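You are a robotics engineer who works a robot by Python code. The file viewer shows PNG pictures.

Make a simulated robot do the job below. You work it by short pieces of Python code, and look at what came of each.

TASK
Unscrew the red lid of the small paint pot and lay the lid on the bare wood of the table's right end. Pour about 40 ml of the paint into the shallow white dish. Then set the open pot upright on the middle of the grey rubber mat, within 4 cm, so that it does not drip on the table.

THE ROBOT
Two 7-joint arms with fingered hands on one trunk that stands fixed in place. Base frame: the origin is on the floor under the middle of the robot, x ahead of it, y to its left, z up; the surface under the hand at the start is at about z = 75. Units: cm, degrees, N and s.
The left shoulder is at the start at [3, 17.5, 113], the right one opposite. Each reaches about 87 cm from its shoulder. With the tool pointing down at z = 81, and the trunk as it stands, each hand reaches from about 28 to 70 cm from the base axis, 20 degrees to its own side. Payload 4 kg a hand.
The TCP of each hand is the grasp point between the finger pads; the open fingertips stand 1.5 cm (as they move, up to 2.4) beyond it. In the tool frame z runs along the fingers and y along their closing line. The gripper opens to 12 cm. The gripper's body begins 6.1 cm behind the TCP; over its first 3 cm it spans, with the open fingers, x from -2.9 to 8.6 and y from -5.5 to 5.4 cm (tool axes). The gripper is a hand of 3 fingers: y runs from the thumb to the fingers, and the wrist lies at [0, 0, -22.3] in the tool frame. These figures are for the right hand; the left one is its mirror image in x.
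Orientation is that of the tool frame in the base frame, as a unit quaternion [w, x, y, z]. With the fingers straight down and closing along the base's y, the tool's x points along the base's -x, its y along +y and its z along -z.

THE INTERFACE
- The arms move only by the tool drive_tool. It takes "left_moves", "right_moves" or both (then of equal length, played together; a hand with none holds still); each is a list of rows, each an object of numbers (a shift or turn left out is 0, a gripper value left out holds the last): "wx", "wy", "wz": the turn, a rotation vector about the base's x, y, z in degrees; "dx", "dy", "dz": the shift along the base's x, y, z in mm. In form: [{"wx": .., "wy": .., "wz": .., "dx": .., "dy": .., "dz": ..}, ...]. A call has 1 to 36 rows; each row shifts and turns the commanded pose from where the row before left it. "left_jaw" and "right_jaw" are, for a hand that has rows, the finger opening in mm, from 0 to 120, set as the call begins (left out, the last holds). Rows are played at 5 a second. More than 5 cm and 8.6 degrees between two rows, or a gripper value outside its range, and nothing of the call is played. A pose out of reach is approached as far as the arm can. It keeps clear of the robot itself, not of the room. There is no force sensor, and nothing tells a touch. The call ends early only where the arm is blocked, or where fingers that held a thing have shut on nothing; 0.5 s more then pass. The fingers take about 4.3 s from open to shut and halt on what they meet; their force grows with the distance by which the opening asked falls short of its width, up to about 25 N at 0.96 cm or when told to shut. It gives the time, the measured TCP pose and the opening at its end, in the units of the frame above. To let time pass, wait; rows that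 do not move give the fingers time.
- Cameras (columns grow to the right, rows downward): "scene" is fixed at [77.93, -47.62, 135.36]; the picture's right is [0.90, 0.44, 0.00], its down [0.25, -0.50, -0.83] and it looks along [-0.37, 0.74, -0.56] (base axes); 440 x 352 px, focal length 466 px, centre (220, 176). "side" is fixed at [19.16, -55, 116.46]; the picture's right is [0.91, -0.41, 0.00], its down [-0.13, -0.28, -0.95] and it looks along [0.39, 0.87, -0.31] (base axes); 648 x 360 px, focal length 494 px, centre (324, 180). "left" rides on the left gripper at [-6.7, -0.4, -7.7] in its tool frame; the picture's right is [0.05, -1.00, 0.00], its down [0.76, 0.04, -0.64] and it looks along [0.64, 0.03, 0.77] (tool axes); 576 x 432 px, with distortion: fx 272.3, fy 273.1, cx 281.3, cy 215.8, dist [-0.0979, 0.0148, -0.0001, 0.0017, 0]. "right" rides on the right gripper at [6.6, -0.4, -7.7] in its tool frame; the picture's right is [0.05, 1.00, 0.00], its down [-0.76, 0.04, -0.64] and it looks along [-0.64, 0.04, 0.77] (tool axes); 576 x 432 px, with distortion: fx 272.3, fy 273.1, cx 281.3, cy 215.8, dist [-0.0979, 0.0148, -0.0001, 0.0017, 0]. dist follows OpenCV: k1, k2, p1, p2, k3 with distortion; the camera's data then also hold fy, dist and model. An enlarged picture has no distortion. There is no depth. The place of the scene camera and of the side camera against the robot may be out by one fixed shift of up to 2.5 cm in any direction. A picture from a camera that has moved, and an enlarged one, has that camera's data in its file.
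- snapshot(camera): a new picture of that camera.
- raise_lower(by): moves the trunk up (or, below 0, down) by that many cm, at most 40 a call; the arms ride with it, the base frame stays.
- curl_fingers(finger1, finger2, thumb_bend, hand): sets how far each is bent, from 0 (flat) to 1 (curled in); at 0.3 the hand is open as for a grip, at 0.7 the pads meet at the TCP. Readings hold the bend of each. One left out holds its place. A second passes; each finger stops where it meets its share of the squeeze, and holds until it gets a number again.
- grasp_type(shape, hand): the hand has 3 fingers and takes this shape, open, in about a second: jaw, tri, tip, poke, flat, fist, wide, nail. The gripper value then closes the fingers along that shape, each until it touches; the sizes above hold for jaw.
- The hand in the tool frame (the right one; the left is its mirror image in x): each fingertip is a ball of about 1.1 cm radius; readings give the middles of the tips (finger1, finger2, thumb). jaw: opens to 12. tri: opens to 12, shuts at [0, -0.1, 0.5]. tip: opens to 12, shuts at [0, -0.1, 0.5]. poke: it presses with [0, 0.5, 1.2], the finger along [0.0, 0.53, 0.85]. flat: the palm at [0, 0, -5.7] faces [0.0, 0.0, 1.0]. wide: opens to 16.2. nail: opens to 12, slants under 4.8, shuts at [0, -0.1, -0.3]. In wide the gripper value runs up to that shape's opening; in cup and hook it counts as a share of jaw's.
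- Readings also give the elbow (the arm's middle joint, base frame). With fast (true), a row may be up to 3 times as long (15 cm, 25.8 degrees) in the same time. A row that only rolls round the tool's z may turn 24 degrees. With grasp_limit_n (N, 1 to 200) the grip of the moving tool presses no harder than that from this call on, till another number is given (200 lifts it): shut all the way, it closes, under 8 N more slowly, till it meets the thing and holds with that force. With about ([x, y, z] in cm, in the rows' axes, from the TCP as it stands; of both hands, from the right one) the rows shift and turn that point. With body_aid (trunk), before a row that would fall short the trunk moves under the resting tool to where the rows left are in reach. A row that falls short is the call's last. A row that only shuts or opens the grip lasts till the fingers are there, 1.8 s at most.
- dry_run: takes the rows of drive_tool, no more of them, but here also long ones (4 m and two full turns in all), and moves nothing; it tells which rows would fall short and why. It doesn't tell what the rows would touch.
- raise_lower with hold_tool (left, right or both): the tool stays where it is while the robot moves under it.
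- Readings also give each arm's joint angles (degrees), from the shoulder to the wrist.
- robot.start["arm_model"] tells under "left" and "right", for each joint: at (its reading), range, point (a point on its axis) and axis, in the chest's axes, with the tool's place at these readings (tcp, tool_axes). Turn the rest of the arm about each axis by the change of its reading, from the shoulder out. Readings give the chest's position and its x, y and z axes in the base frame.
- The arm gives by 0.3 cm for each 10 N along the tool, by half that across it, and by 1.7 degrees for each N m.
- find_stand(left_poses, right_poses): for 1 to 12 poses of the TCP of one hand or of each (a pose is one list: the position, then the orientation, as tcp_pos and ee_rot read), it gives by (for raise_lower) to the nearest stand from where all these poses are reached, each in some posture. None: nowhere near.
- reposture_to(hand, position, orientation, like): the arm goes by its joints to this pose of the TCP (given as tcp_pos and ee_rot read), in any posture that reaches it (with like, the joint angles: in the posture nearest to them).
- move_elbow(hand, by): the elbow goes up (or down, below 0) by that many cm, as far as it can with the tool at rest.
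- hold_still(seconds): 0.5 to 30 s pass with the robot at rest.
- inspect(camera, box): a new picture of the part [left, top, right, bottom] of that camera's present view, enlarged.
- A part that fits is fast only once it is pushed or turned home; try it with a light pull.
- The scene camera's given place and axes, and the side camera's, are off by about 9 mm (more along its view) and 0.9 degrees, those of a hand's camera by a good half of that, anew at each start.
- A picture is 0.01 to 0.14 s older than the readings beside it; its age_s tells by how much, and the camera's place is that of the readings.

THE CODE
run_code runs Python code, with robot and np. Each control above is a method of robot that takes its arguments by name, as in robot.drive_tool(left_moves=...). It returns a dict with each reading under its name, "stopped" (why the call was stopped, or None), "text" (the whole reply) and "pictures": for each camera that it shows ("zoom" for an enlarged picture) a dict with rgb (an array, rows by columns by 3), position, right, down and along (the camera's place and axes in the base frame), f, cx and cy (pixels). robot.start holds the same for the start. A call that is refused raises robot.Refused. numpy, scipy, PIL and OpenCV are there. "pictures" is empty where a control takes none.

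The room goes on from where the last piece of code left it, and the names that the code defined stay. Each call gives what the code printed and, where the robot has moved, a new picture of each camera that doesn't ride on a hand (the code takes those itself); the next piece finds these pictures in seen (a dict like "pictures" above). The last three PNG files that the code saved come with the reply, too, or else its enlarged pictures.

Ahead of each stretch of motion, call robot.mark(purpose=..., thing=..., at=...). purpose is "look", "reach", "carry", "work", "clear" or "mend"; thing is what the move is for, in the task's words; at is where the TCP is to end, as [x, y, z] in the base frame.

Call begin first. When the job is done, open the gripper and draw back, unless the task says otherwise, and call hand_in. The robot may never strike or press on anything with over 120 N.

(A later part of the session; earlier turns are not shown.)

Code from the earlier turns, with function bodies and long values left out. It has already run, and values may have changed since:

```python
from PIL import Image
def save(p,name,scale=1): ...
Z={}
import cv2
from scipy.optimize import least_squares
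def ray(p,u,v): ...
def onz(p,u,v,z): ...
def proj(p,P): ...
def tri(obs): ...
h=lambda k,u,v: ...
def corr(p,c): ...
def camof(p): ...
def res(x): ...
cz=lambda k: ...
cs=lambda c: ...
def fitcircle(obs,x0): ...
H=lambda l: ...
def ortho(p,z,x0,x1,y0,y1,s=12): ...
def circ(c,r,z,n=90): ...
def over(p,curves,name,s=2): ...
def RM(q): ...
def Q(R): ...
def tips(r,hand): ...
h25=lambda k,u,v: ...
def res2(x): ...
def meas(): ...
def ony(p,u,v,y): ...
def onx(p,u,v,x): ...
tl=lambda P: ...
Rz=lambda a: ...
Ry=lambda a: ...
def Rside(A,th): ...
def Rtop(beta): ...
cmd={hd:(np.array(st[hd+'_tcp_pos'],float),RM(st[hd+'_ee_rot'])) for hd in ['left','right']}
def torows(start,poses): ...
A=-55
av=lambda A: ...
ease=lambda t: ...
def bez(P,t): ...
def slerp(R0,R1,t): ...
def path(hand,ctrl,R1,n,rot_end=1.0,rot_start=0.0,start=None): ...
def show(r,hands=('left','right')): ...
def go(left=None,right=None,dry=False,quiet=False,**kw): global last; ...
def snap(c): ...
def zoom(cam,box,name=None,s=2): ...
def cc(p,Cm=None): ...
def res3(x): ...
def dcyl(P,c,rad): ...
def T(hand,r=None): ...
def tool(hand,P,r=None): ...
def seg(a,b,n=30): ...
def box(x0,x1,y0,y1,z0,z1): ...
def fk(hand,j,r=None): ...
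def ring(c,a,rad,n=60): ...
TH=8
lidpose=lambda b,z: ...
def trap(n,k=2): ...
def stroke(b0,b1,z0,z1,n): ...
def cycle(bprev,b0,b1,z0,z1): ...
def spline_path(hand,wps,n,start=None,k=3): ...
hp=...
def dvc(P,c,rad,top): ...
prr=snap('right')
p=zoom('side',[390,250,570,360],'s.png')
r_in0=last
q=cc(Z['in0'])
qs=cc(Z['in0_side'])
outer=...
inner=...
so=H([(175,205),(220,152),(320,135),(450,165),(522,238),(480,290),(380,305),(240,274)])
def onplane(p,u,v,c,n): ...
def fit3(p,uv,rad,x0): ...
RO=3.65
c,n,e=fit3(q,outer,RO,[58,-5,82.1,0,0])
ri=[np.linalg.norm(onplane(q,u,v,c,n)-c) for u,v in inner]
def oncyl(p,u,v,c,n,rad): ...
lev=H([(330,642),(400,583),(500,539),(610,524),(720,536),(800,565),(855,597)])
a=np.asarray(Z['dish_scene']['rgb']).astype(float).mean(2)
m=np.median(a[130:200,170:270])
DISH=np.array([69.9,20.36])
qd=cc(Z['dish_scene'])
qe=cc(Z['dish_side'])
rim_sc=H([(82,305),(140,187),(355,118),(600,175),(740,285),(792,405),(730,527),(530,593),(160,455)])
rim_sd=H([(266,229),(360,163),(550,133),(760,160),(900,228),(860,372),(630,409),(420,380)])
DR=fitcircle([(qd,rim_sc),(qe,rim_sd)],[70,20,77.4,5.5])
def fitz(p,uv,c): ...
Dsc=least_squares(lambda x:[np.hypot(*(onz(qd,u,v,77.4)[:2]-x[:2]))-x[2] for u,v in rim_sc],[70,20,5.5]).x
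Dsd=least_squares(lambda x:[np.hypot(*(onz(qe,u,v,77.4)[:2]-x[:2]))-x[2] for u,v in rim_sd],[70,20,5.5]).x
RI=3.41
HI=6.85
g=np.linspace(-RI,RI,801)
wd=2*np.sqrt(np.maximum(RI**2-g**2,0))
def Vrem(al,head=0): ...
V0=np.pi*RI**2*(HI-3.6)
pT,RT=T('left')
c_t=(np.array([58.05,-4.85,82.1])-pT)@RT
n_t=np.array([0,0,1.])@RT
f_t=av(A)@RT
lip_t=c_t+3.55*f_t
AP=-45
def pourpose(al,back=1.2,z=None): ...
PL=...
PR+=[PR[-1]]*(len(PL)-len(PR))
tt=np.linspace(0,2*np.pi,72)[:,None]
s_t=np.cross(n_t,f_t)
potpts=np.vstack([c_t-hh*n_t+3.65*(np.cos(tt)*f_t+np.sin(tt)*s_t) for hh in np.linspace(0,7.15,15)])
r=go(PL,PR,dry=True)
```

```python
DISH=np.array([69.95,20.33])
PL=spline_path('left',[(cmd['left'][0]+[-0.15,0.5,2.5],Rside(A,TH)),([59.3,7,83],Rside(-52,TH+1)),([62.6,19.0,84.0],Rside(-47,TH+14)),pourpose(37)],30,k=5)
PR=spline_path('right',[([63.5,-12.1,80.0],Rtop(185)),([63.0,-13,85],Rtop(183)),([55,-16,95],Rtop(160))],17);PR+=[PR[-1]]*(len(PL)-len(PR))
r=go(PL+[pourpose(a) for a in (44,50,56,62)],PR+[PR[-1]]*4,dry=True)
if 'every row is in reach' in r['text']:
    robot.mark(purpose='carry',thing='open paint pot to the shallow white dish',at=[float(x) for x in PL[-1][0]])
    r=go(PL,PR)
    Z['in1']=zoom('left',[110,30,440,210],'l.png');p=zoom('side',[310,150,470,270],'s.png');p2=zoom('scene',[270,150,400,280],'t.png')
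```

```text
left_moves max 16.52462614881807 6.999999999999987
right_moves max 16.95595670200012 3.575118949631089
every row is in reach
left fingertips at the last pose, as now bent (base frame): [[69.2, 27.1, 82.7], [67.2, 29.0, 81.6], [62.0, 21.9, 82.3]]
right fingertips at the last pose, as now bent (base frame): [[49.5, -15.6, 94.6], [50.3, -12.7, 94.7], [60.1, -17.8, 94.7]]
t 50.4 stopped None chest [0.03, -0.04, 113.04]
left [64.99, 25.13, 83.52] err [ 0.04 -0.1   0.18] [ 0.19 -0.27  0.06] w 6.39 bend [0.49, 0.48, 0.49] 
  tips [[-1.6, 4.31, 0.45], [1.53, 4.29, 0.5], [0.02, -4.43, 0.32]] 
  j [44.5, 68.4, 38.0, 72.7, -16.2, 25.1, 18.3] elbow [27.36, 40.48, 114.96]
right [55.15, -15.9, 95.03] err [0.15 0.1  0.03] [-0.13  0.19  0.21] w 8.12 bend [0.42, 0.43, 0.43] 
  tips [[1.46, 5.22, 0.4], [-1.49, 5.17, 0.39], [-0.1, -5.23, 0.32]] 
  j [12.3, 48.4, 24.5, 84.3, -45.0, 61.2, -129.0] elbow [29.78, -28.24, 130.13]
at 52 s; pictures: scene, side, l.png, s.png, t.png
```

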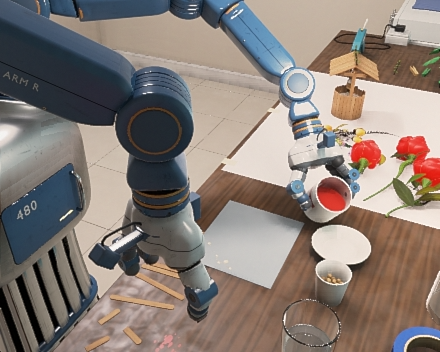

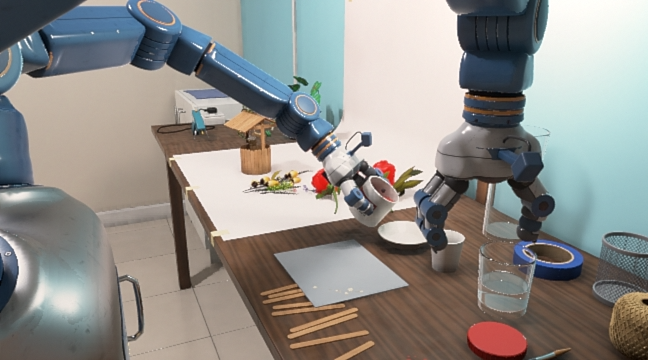

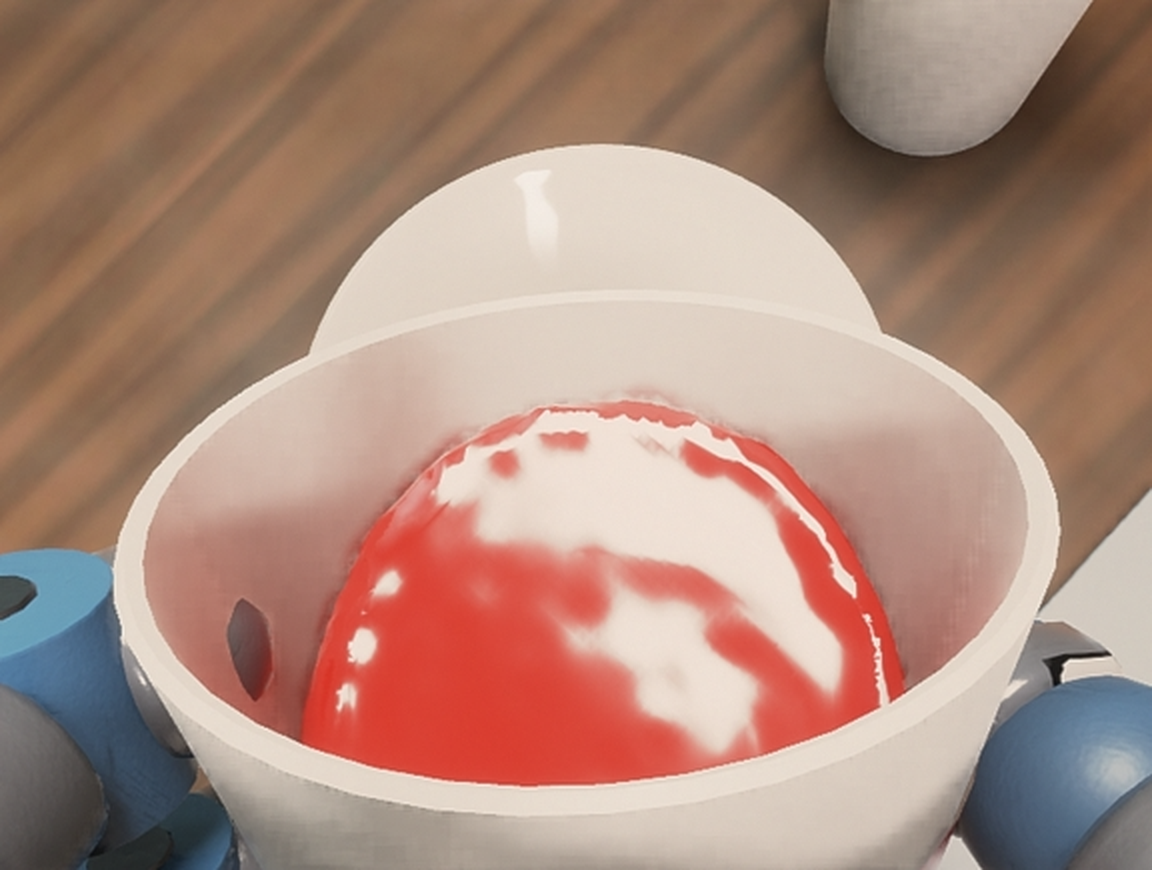

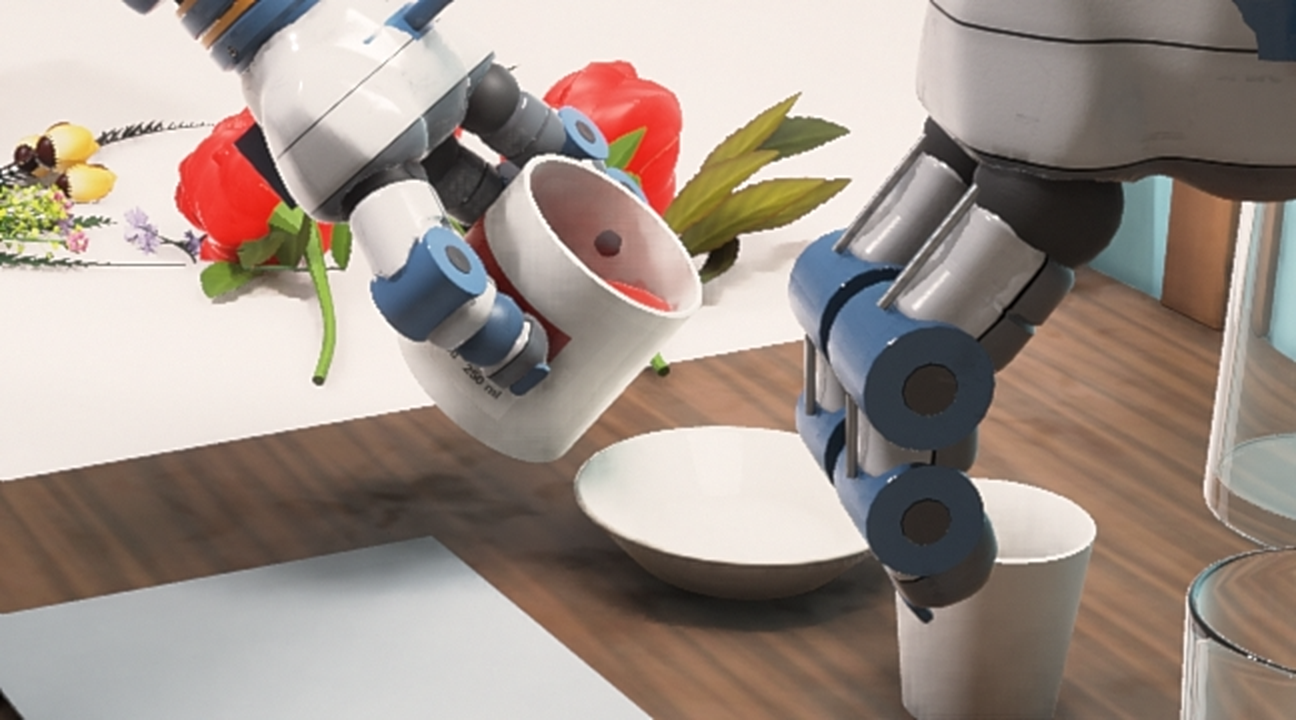

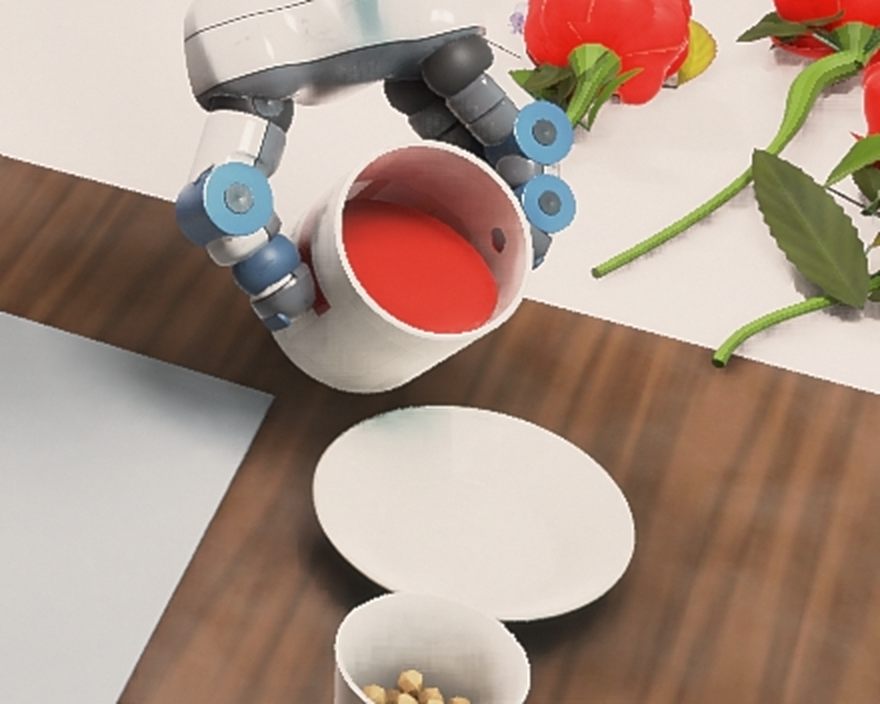

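```python
q=cc(Z['in1']);print({k:v for k,v in Z['in1'].items() if k!='rgb'})
outer1=H([(114,580),(140,493),(200,424),(310,355),(450,308),(620,289),(780,304),(880,333),(1000,407),(1059,520),(1020,640),(900,736),(720,800),(560,816),(400,802),(250,755),(150,673)])
c1,n1,e=fit3(q,outer1,RO,[67,23,86,0.53,-0.53]);print(c1,n1,e,'tilt',np.degrees(np.arccos(n1[2])))
p1,R1=T('left');p0_,R0_=T('left',r_in0)
print('before',(c-p0_)@R0_,n@R0_,'now',(c1-p1)@R1,n1@R1)
lev1=H([(302,730),(325,620),(380,520),(460,448),(540,408),(620,401),(720,424),(800,485),(865,585),(900,670)])
print('level z',np.array([oncyl(q,u,v,c1,n1,RI)[2] for u,v in lev1]))
Z['in2']=zoom('left',[110,30,440,210],'l.png')
```

```text
{'position': array([64.24, 25.58, 93.7 ]), 'right': array([-0.73, -0.68, -0.04]), 'down': array([-0.68,  0.73, -0.09]), 'along': array([ 0.09, -0.03, -1.  ]), 'f': 436.0, 'cx': 301.4, 'cy': 384.7, 'age_s': 0.031, 'cam': 'left'}
[66.73 23.7  85.94] [ 0.41 -0.43  0.8 ] 0.01747014462171581 tilt 36.405901749476534
before [-4.12  0.15 -0.08] [-0.99  0.   -0.14] now [-3.29  0.23 -0.12] [-0.99 -0.01 -0.15]
level z [83.18 83.13 83.07 83.   83.02 83.01 83.05 83.04 83.   83.12]
at 53 s; pictures: l.png
```

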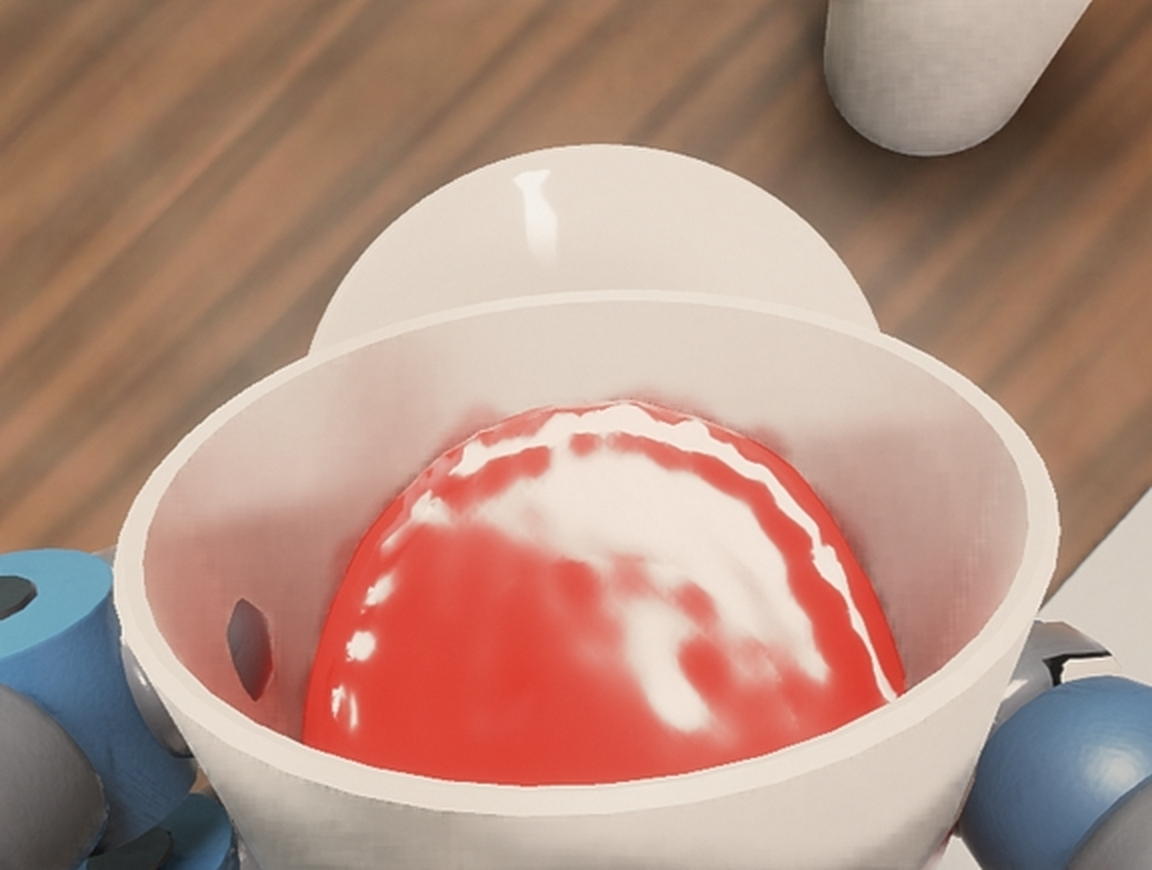

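```python
c_t=c_t+((c1-p1)@R1-(c-p0_)@R0_);lip_t=c_t+3.55*f_t
c1_t=(c1-p1)@R1;n1_t=n1@R1
def pourpose(al,back=1.0,z=None):
    R=Rside(AP,TH+al)
    if z is None: z=77.5+0.75+min(7.15*np.cos(np.radians(al)),(5.5-back)/np.tan(np.radians(max(al,1))))
    return (np.r_[DISH,z]-back*av(AP)-R@lip_t,R)
print(cmd['left'][0],pourpose(37)[0],pourpose(52)[0])
off=cmd['left'][0]-pourpose(37)[0]
als=[38,40,42,44,45.5,47,48,49,50,51,51.6,52]
PL=[(pourpose(a)[0]+off*max(0,1-(i+1)/4),pourpose(a)[1]) for i,a in enumerate(als)]
robot.mark(purpose='work',thing='pour the paint into the shallow white dish',at=[float(x) for x in PL[-1][0]])
r=go(PL,left_jaw=0,quiet=True);show(r,['left'])
Z['in3']=zoom('left',[110,30,440,210],'l.png');p=zoom('side',[340,170,460,260],'s.png');p2=zoom('scene',[295,180,385,274],'t.png')
```

```text
[64.95 25.23 83.34] [65.47 24.6  83.66] [65.54 24.53 82.82]
t 55.6 stopped None chest [0.04, -0.02, 113.04]
left [65.58, 24.41, 82.79] err [ 0.04 -0.12 -0.03] [-0.4  -0.07 -0.01] w 6.39 bend [0.49, 0.48, 0.49] 
  tips [[-1.52, 4.28, 0.37], [1.64, 4.29, 0.48], [0.02, -4.43, 0.32]] 
  j [29.6, 65.6, 22.4, 65.8, -18.9, 32.8, 32.4] elbow [31.1, 34.51, 118.25]
at 57 s; pictures: scene, side, l.png, s.png, t.png
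```

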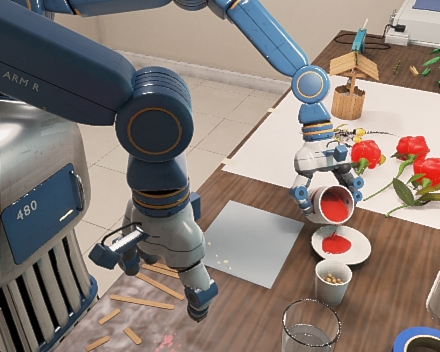

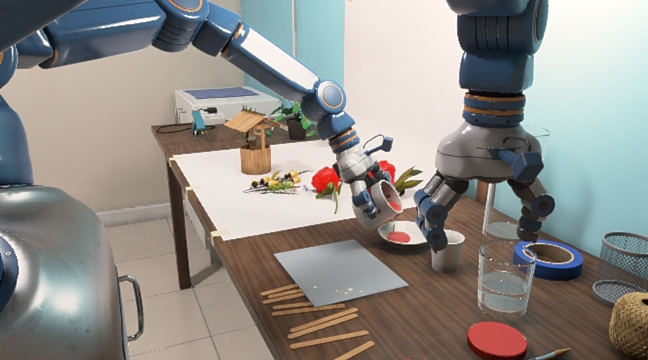

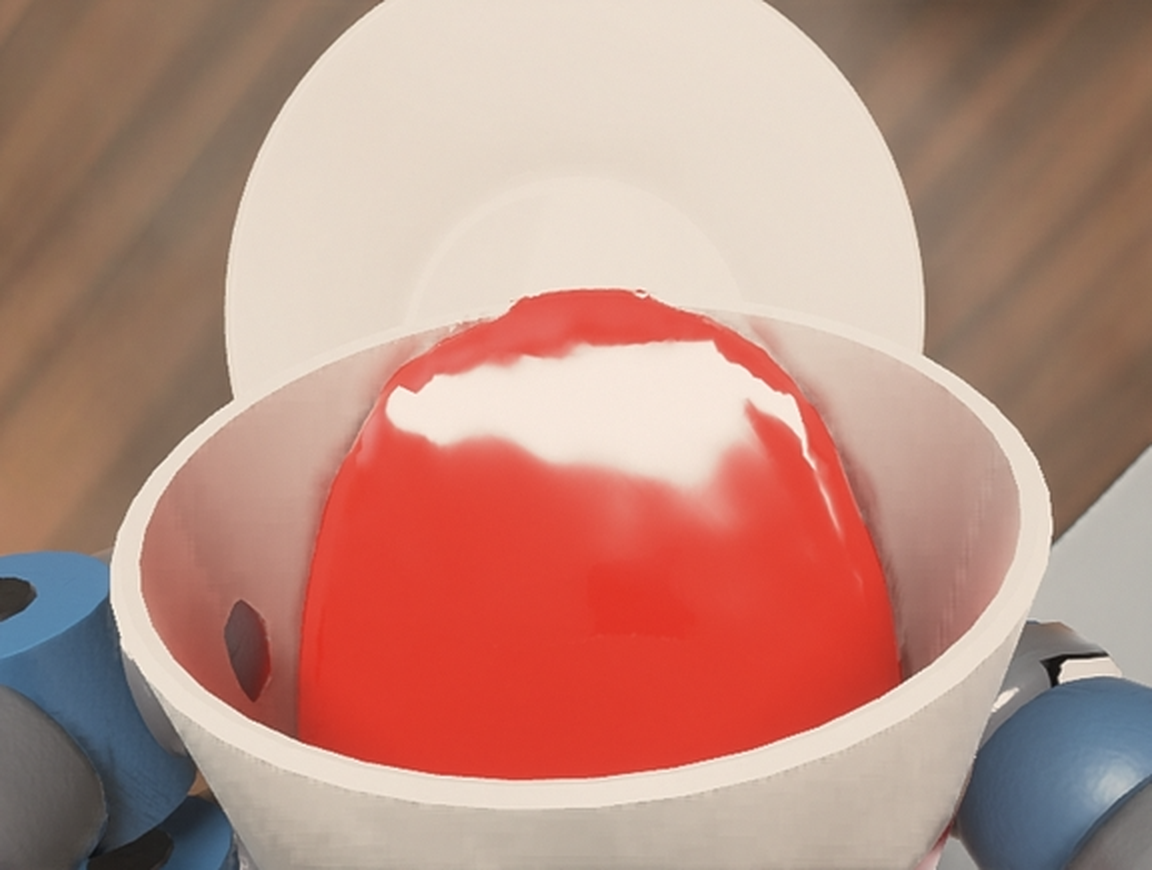

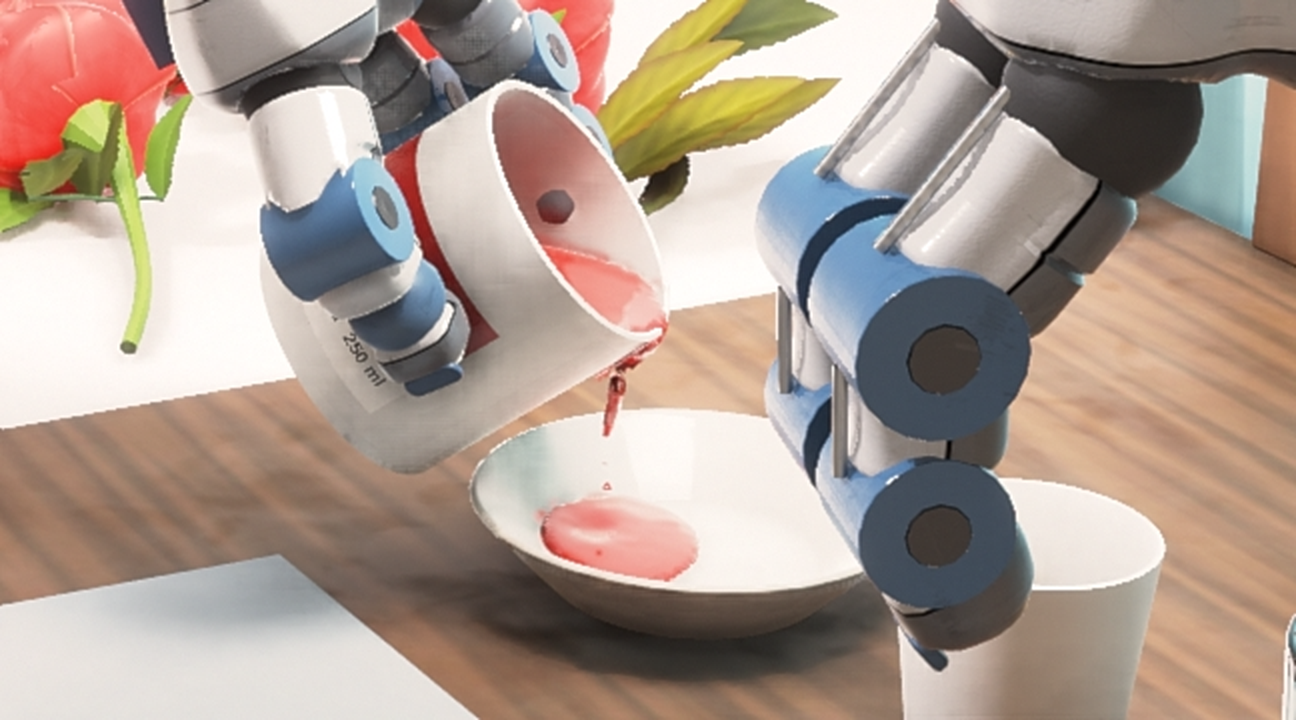

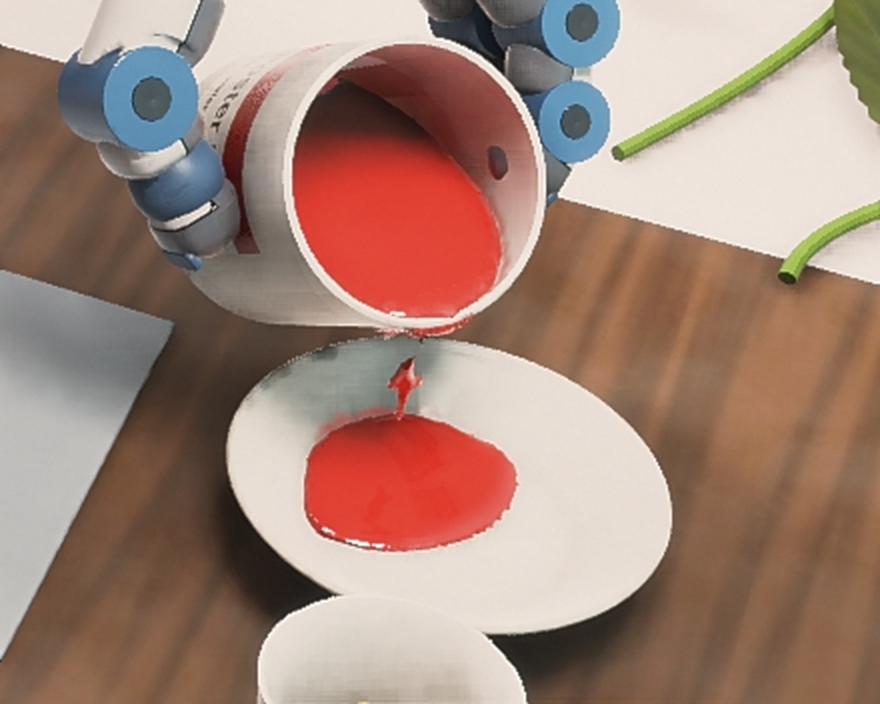

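```python
q=cc(Z['in3'])
outer3=H([(110,585),(135,498),(233,400),(400,326),(750,303),(923,356),(1000,418),(1053,525),(1022,625),(900,727),(720,793),(560,808),(400,796),(250,750),(150,677)])
c3,n3,e=fit3(q,outer3,RO,[67,23,85,0.85,-0.85]);al3=np.degrees(np.arccos(n3[2]));print(c3,n3,e,'tilt',al3)
p3,R3=T('left');print((c3-p3)@R3,n3@R3)
lev3=H([(299,730),(303,620),(325,500),(360,425),(400,368),(460,325),(740,330),(800,392),(850,490),(885,590),(901,670)])
zz=np.array([oncyl(q,u,v,c3,n3,RI)[2] for u,v in lev3]);print('level z',zz,'lip',c3[2]-RI*np.sin(np.radians(al3)))
def Vat(cz_,al,zl): return Vrem(al,zl-(cz_-RI*np.sin(np.radians(al))))
print([round(V0-Vat(c3[2],al3,z),1) for z in zz])
print('ref',[round(V0-Vat(c1[2],36.4,z),1) for z in [83.18,83.13,83.0,83.12]])
```

```text
[67.69 22.57 84.4 ] [ 0.55 -0.56  0.62] 0.04475615267084354 tilt 51.864090180714875
[-3.22  0.18  0.02] [-0.99 -0.01 -0.14]
level z [82.16 82.13 82.14 82.06 82.   81.89 81.95 82.   82.   82.07 82.17] lip 81.71360814365536
[np.float64(-0.0), np.float64(1.5), np.float64(1.2), np.float64(5.2), np.float64(8.1), np.float64(14.2), np.float64(10.8), np.float64(8.0), np.float64(8.5), np.float64(4.4), np.float64(-0.5)]
ref [np.float64(-6.4), np.float64(-4.2), np.float64(1.7), np.float64(-3.7)]
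at 57 s; pictures: none, as the robot has not moved
```

```python
def pp_(al,back):
    z=77.5+0.7+min(6.95*np.cos(np.radians(al)),(5.5-back)/np.tan(np.radians(max(al,1))))
    return pourpose(al,back,z)
PL=[pp_(a,b) for a,b in [(52.4,0.8),(53.2,0.45),(54,0.05),(54.8,-0.3),(55.6,-0.55),(56.4,-0.7),(57,-0.7)]]
for pp,R in PL: print(pp,'dish %.2f'%min(dvc(b,DISH,5.55,77.5) for b in pp+(potpts+((c3-p3)@R3-(c-p0_)@R0_))@R.T))
r=go(PL,quiet=True);show(r,['left'])
Z['in4']=zoom('left',[110,30,440,210],'l.png');p=zoom('side',[340,170,460,260],'s.png');p2=zoom('scene',[295,180,385,274],'t.png')
```

```text
[65.69 24.39 82.91] dish 0.36
[65.95 24.13 83.14] dish 0.32
[66.24 23.83 83.39] dish 0.33
[66.5  23.57 83.51] dish 0.37
[66.69 23.38 83.5 ] dish 0.37
[66.81 23.26 83.49] dish 0.37
[66.82 23.25 83.48] dish 0.37
t 61.6 stopped None chest [0.04, -0.03, 113.04]
left [66.82, 23.27, 83.57] err [-0.    0.02  0.09] [-0.11 -0.23 -0.07] w 6.39 bend [0.49, 0.48, 0.49] 
  tips [[-1.52, 4.28, 0.37], [1.64, 4.29, 0.48], [0.02, -4.43, 0.32]] 
  j [23.1, 66.9, 17.8, 59.7, -20.1, 38.3, 37.4] elbow [32.65, 31.53, 118.36]
at 63 s; pictures: scene, side, l.png, s.png, t.png
```

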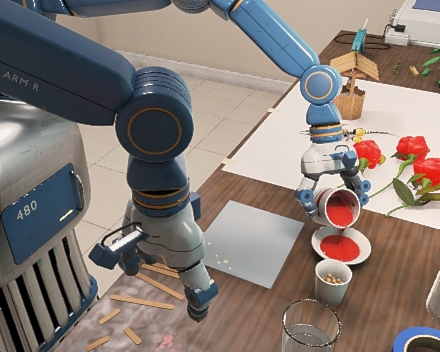

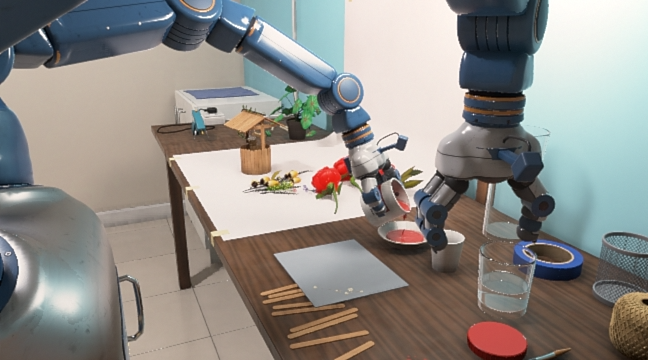

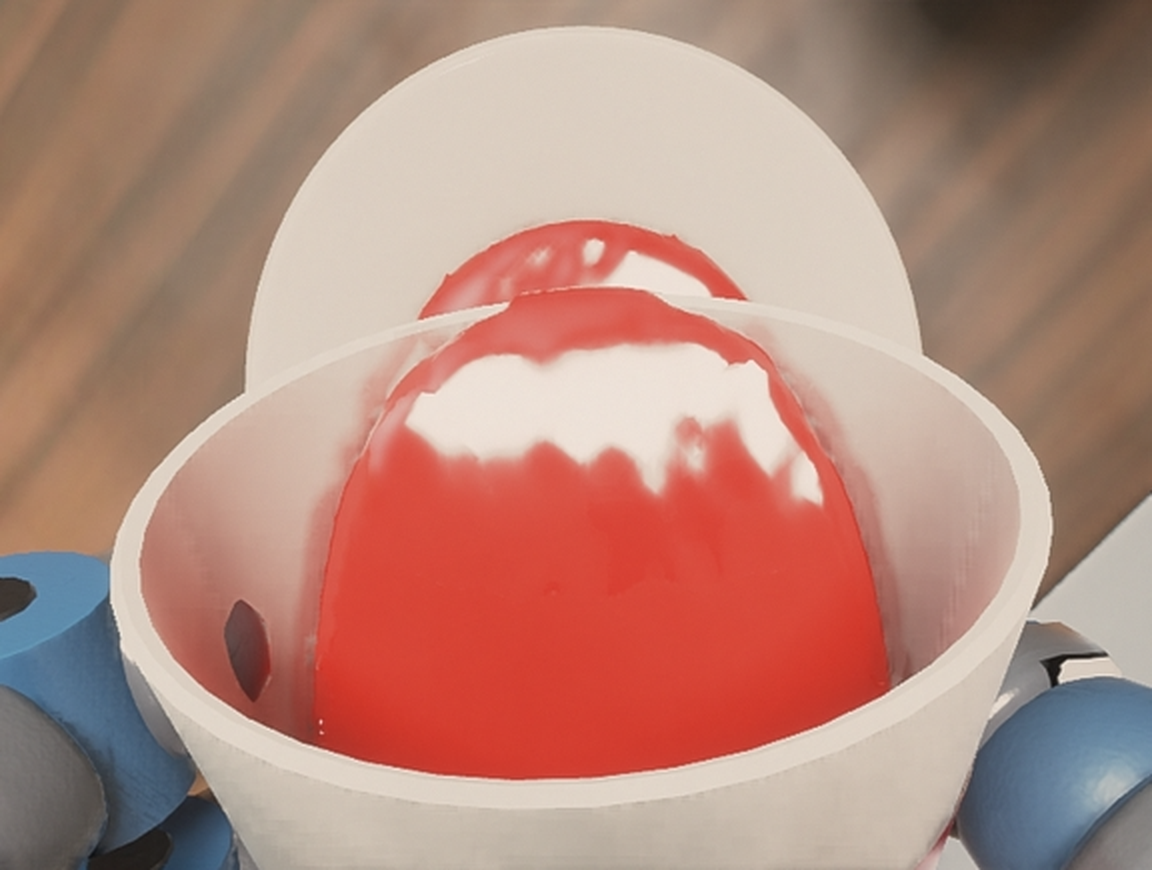

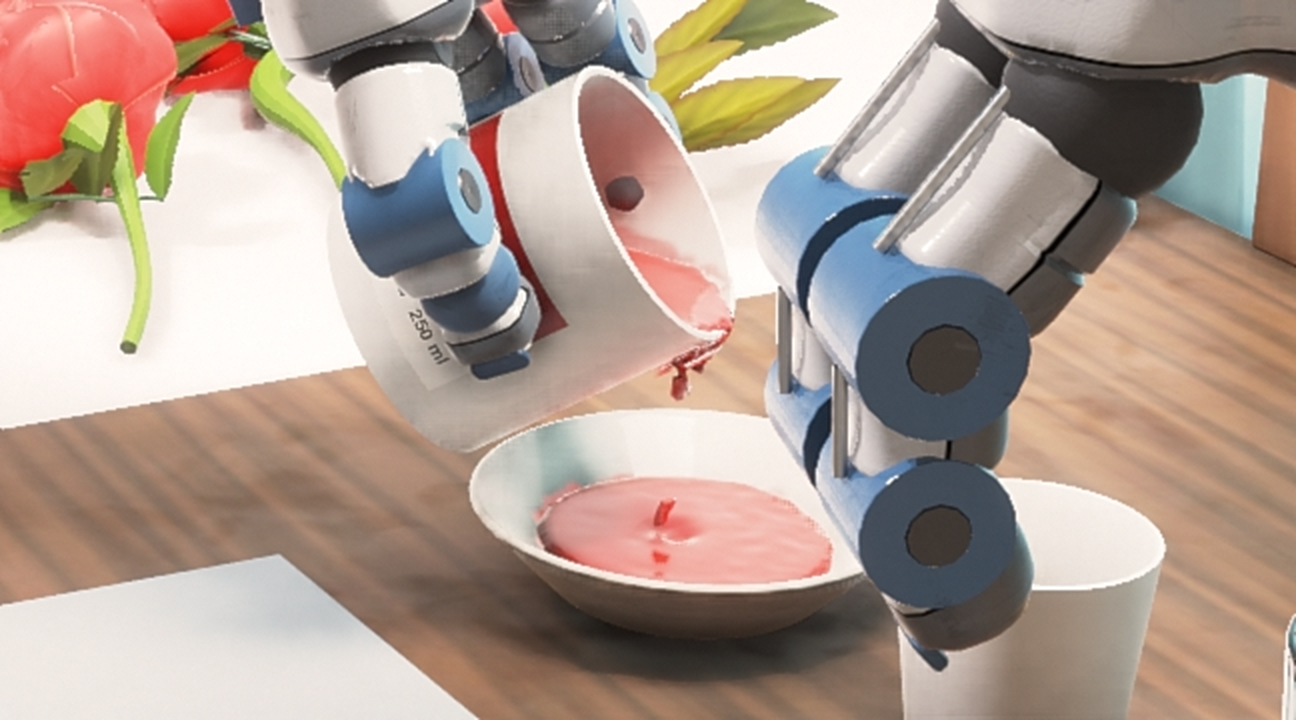

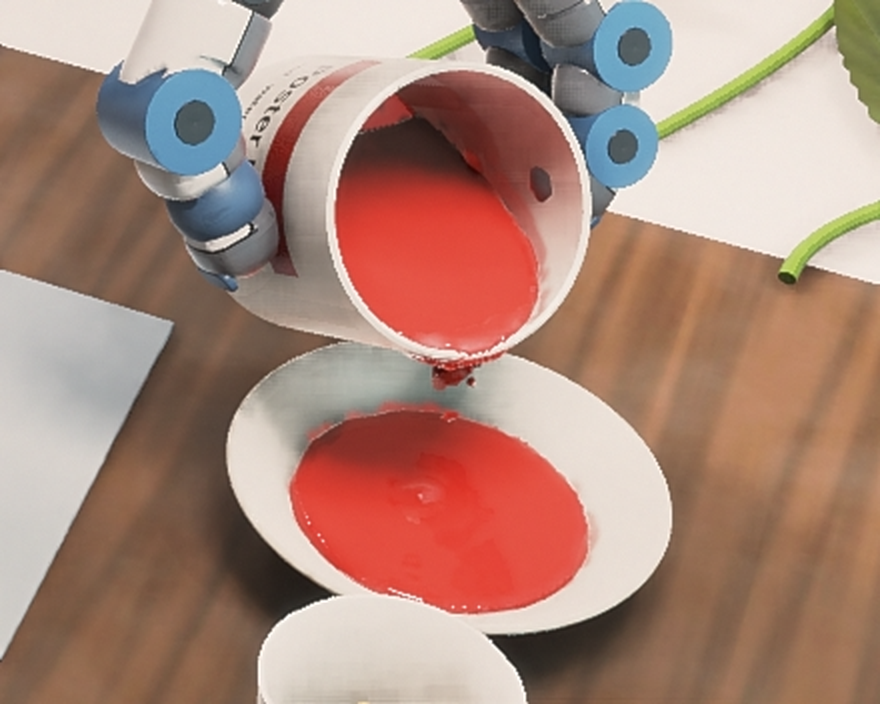

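```python
c3_t=(c3-p3)@R3;n3_t=n3@R3
def potvol(pic,lev):
    pT,RT=T('left');c4=pT+RT@c3_t;n4=RT@n3_t;al=np.degrees(np.arccos(n4[2]));q=cc(pic)
    zz=np.array([oncyl(q,u,v,c4,n4,RI)[2] for u,v in H(lev)])
    print('tilt',al,'head',zz-(c4[2]-RI*np.sin(np.radians(al))),np.array([V0-Vat(c4[2],al,z) for z in zz]))
potvol(Z['in4'],[(313,735),(319,620),(342,500),(375,425),(420,362),(470,325),(730,328),(790,398),(840,490),(872,590),(889,680)])
print('scene',fitz(cc(p2),H([(290,490),(305,451),(350,419),(405,408),(500,430),(560,472),(589,535),(560,587),(480,612),(390,593),(325,553)]),Dsc[:2]))
print('side',fitz(cc(p),H([(536,527),(560,497),(620,479),(680,477),(750,486),(810,514),(832,550),(548,551)]),Dsd[:2]))
q=cc(Z['in3'])
rimL=H([(233,398),(225,300),(245,175),(300,75),(384,0),(765,0),(850,78),(905,185),(925,310)])
dl=least_squares(lambda x:[np.hypot(*(onz(q,u,v,x[2])[:2]-x[:2]))-5.47 for u,v in rimL],[70,20,77.4]).x;print('dish in left cam',dl)
for z in [75.3,75.5,75.7,75.9]: print(z,[round(float(np.hypot(*(onz(q,u,v,z)[:2]-dl[:2]))),2) for u,v in H([(410,315),(440,245),(500,195),(575,178),(660,200),(720,255),(740,300)])],[round(float(np.hypot(*(onz(qd,u,v,z)[:2]-Dsc[:2]))),2) for u,v in H([(214,370),(400,280),(594,377),(625,440)])])
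```

```text
tilt 56.96619436096987 head [0.32 0.32 0.35 0.3  0.25 0.18 0.33 0.39 0.49 0.58 0.71] [27.54 27.47 26.46 28.7  31.21 34.63 26.98 24.04 19.38 14.68  8.14]
scene (array([76.42,  3.67]), np.float64(0.09210481379463475))
side (array([76.32,  3.65]), np.float64(0.2419535941583555))
dish in left cam [70.03 20.64 77.34]
75.3 [3.16, 3.24, 3.24, 3.21, 3.19, 3.17, 3.11] [3.3, 3.89, 3.6, 3.4]
75.5 [3.09, 3.16, 3.15, 3.12, 3.11, 3.11, 3.07] [3.26, 3.66, 3.43, 3.31]
75.7 [3.03, 3.08, 3.06, 3.03, 3.03, 3.05, 3.02] [3.23, 3.42, 3.27, 3.24]
75.9 [2.97, 3.0, 2.97, 2.94, 2.95, 2.99, 2.97] [3.22, 3.19, 3.12, 3.19]
at 63 s; pictures: none, as the robot has not moved
```

```python
PL=[pp_(a,-0.7) for a in [57.7,58.5,59.3,60,60.5]]
r=go(PL,quiet=True);show(r,['left'])
last=robot.hold_still(seconds=1.0)
Z['in5']=zoom('left',[110,30,440,210],'l.png');p=zoom('side',[340,170,460,260],'s.png');p2=zoom('scene',[295,180,385,274],'t.png')
```

```text
t 67.2 stopped None chest [0.04, -0.05, 113.04]
left [66.86, 23.24, 83.54] err [-0.03  0.06  0.12] [ 0.07 -0.23  0.05] w 6.39 bend [0.49, 0.48, 0.49] 
  tips [[-1.52, 4.28, 0.37], [1.64, 4.29, 0.48], [0.02, -4.43, 0.32]] 
  j [20.4, 67.6, 15.2, 57.0, -21.1, 41.6, 39.9] elbow [33.41, 30.42, 118.09]
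at 70 s; pictures: scene, side, l.png, s.png, t.png
```

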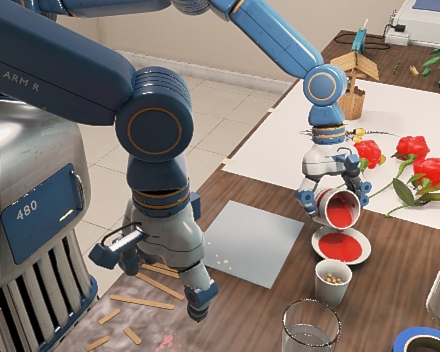

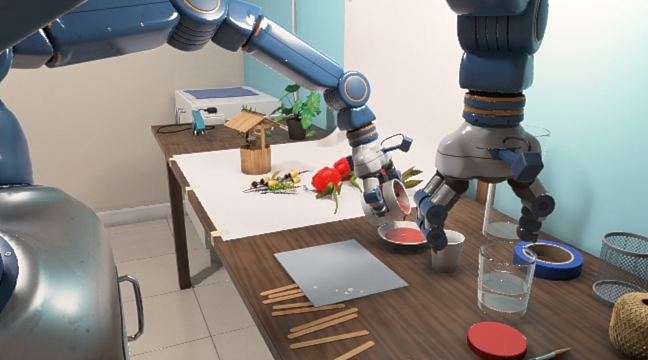

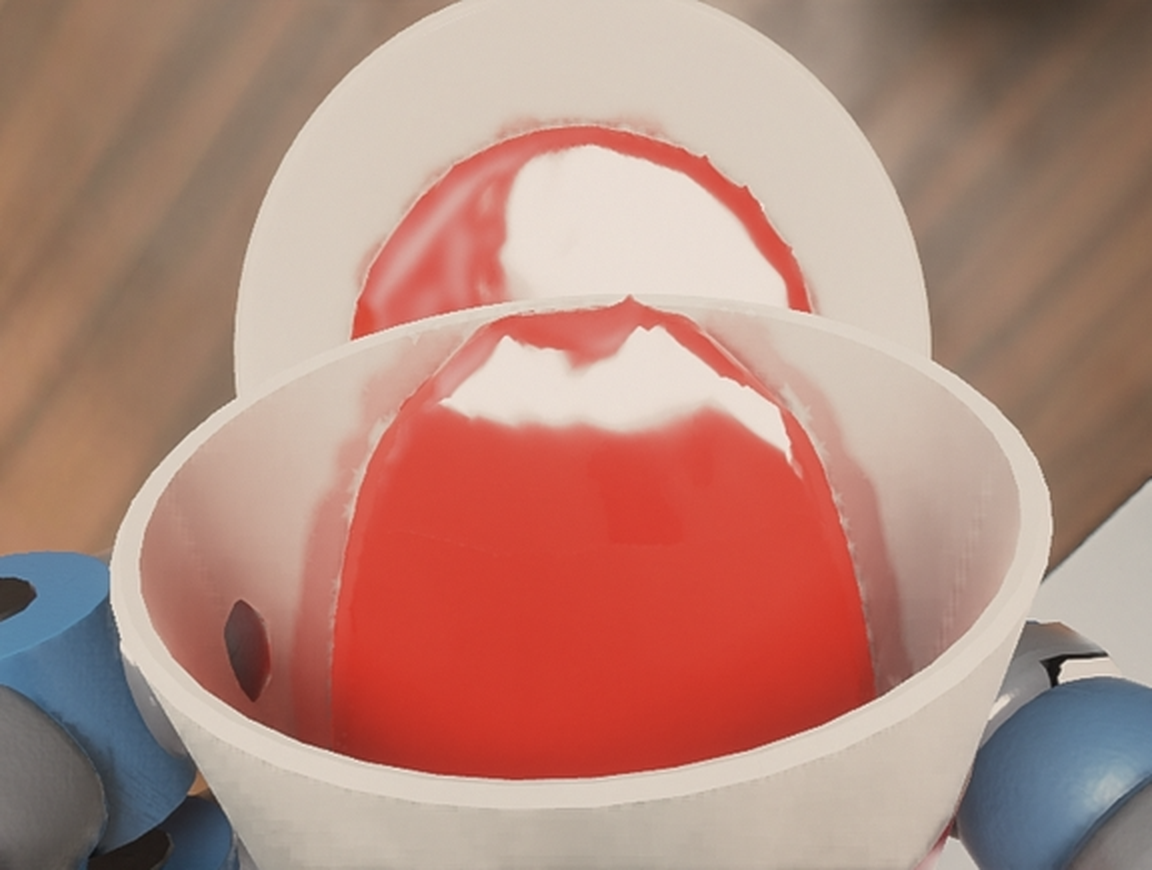

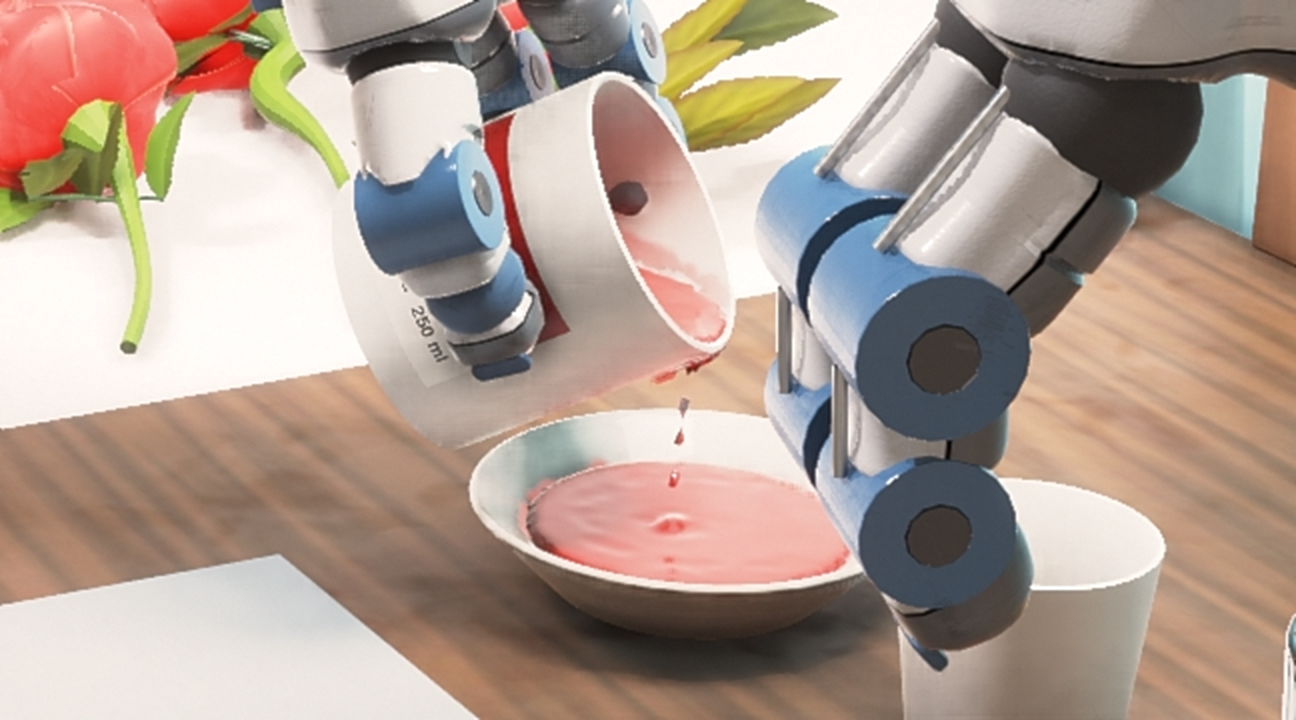

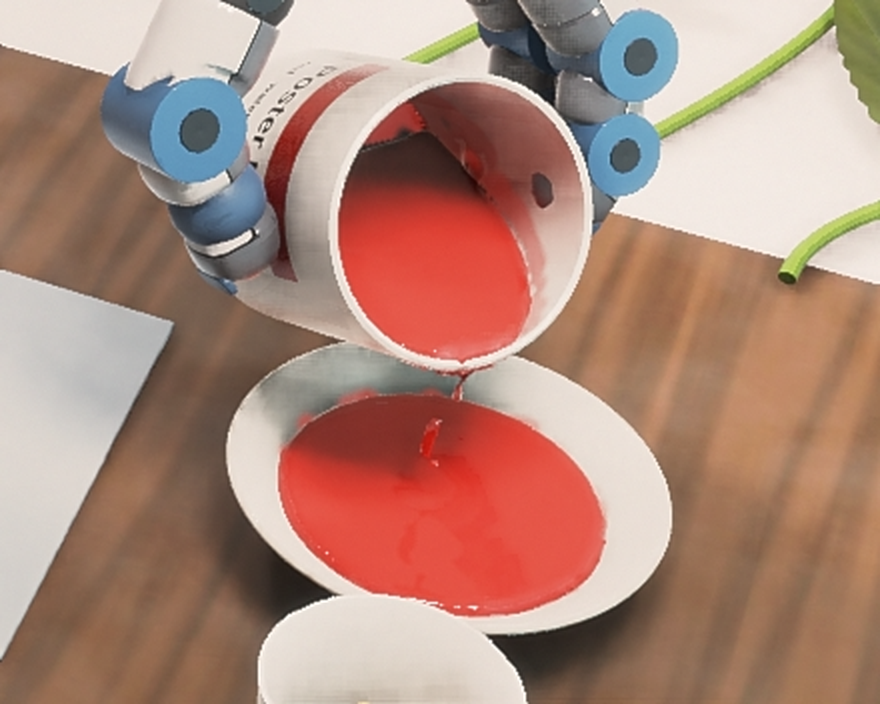

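```python
potvol(Z['in5'],[(333,740),(335,620),(356,500),(400,412),(470,338),(720,337),(785,405),(830,490),(858,590),(874,690)])
def pb(al,back):
    return pourpose(al,back,77.5+0.7+0.5*min(1,(60.5-al)/15)+6.95*np.cos(np.radians(al)))
PL=[pb(60.5*(1-t),-0.7+1.2*t*t) for t in trap(17,4)]
r=go(PL,quiet=True);show(r,['left'])
Z['in6']=zoom('left',[110,30,440,210],'l.png');p=zoom('side',[340,170,460,260],'s.png');p2=zoom('scene',[295,180,385,274],'t.png')
```

```text
tilt 60.3252063003472 head [0.08 0.2  0.25 0.18 0.1  0.28 0.42 0.53 0.59 0.67] [51.59 46.11 43.68 47.21 50.49 42.58 35.96 30.35 27.55 23.37]
t 76.4 stopped None chest [0.03, -0.03, 113.04]
left [66.68, 23.51, 82.45] err [-0.01  0.13  0.16] [ 0.06 -0.13  0.08] w 6.39 bend [0.49, 0.48, 0.49] 
  tips [[-1.52, 4.28, 0.37], [1.64, 4.29, 0.48], [0.02, -4.43, 0.32]] 
  j [59.8, 101.5, 72.8, 58.3, -10.3, 37.7, -21.2] elbow [22.45, 39.87, 96.73]
at 77 s; pictures: scene, side, l.png, s.png, t.png
```

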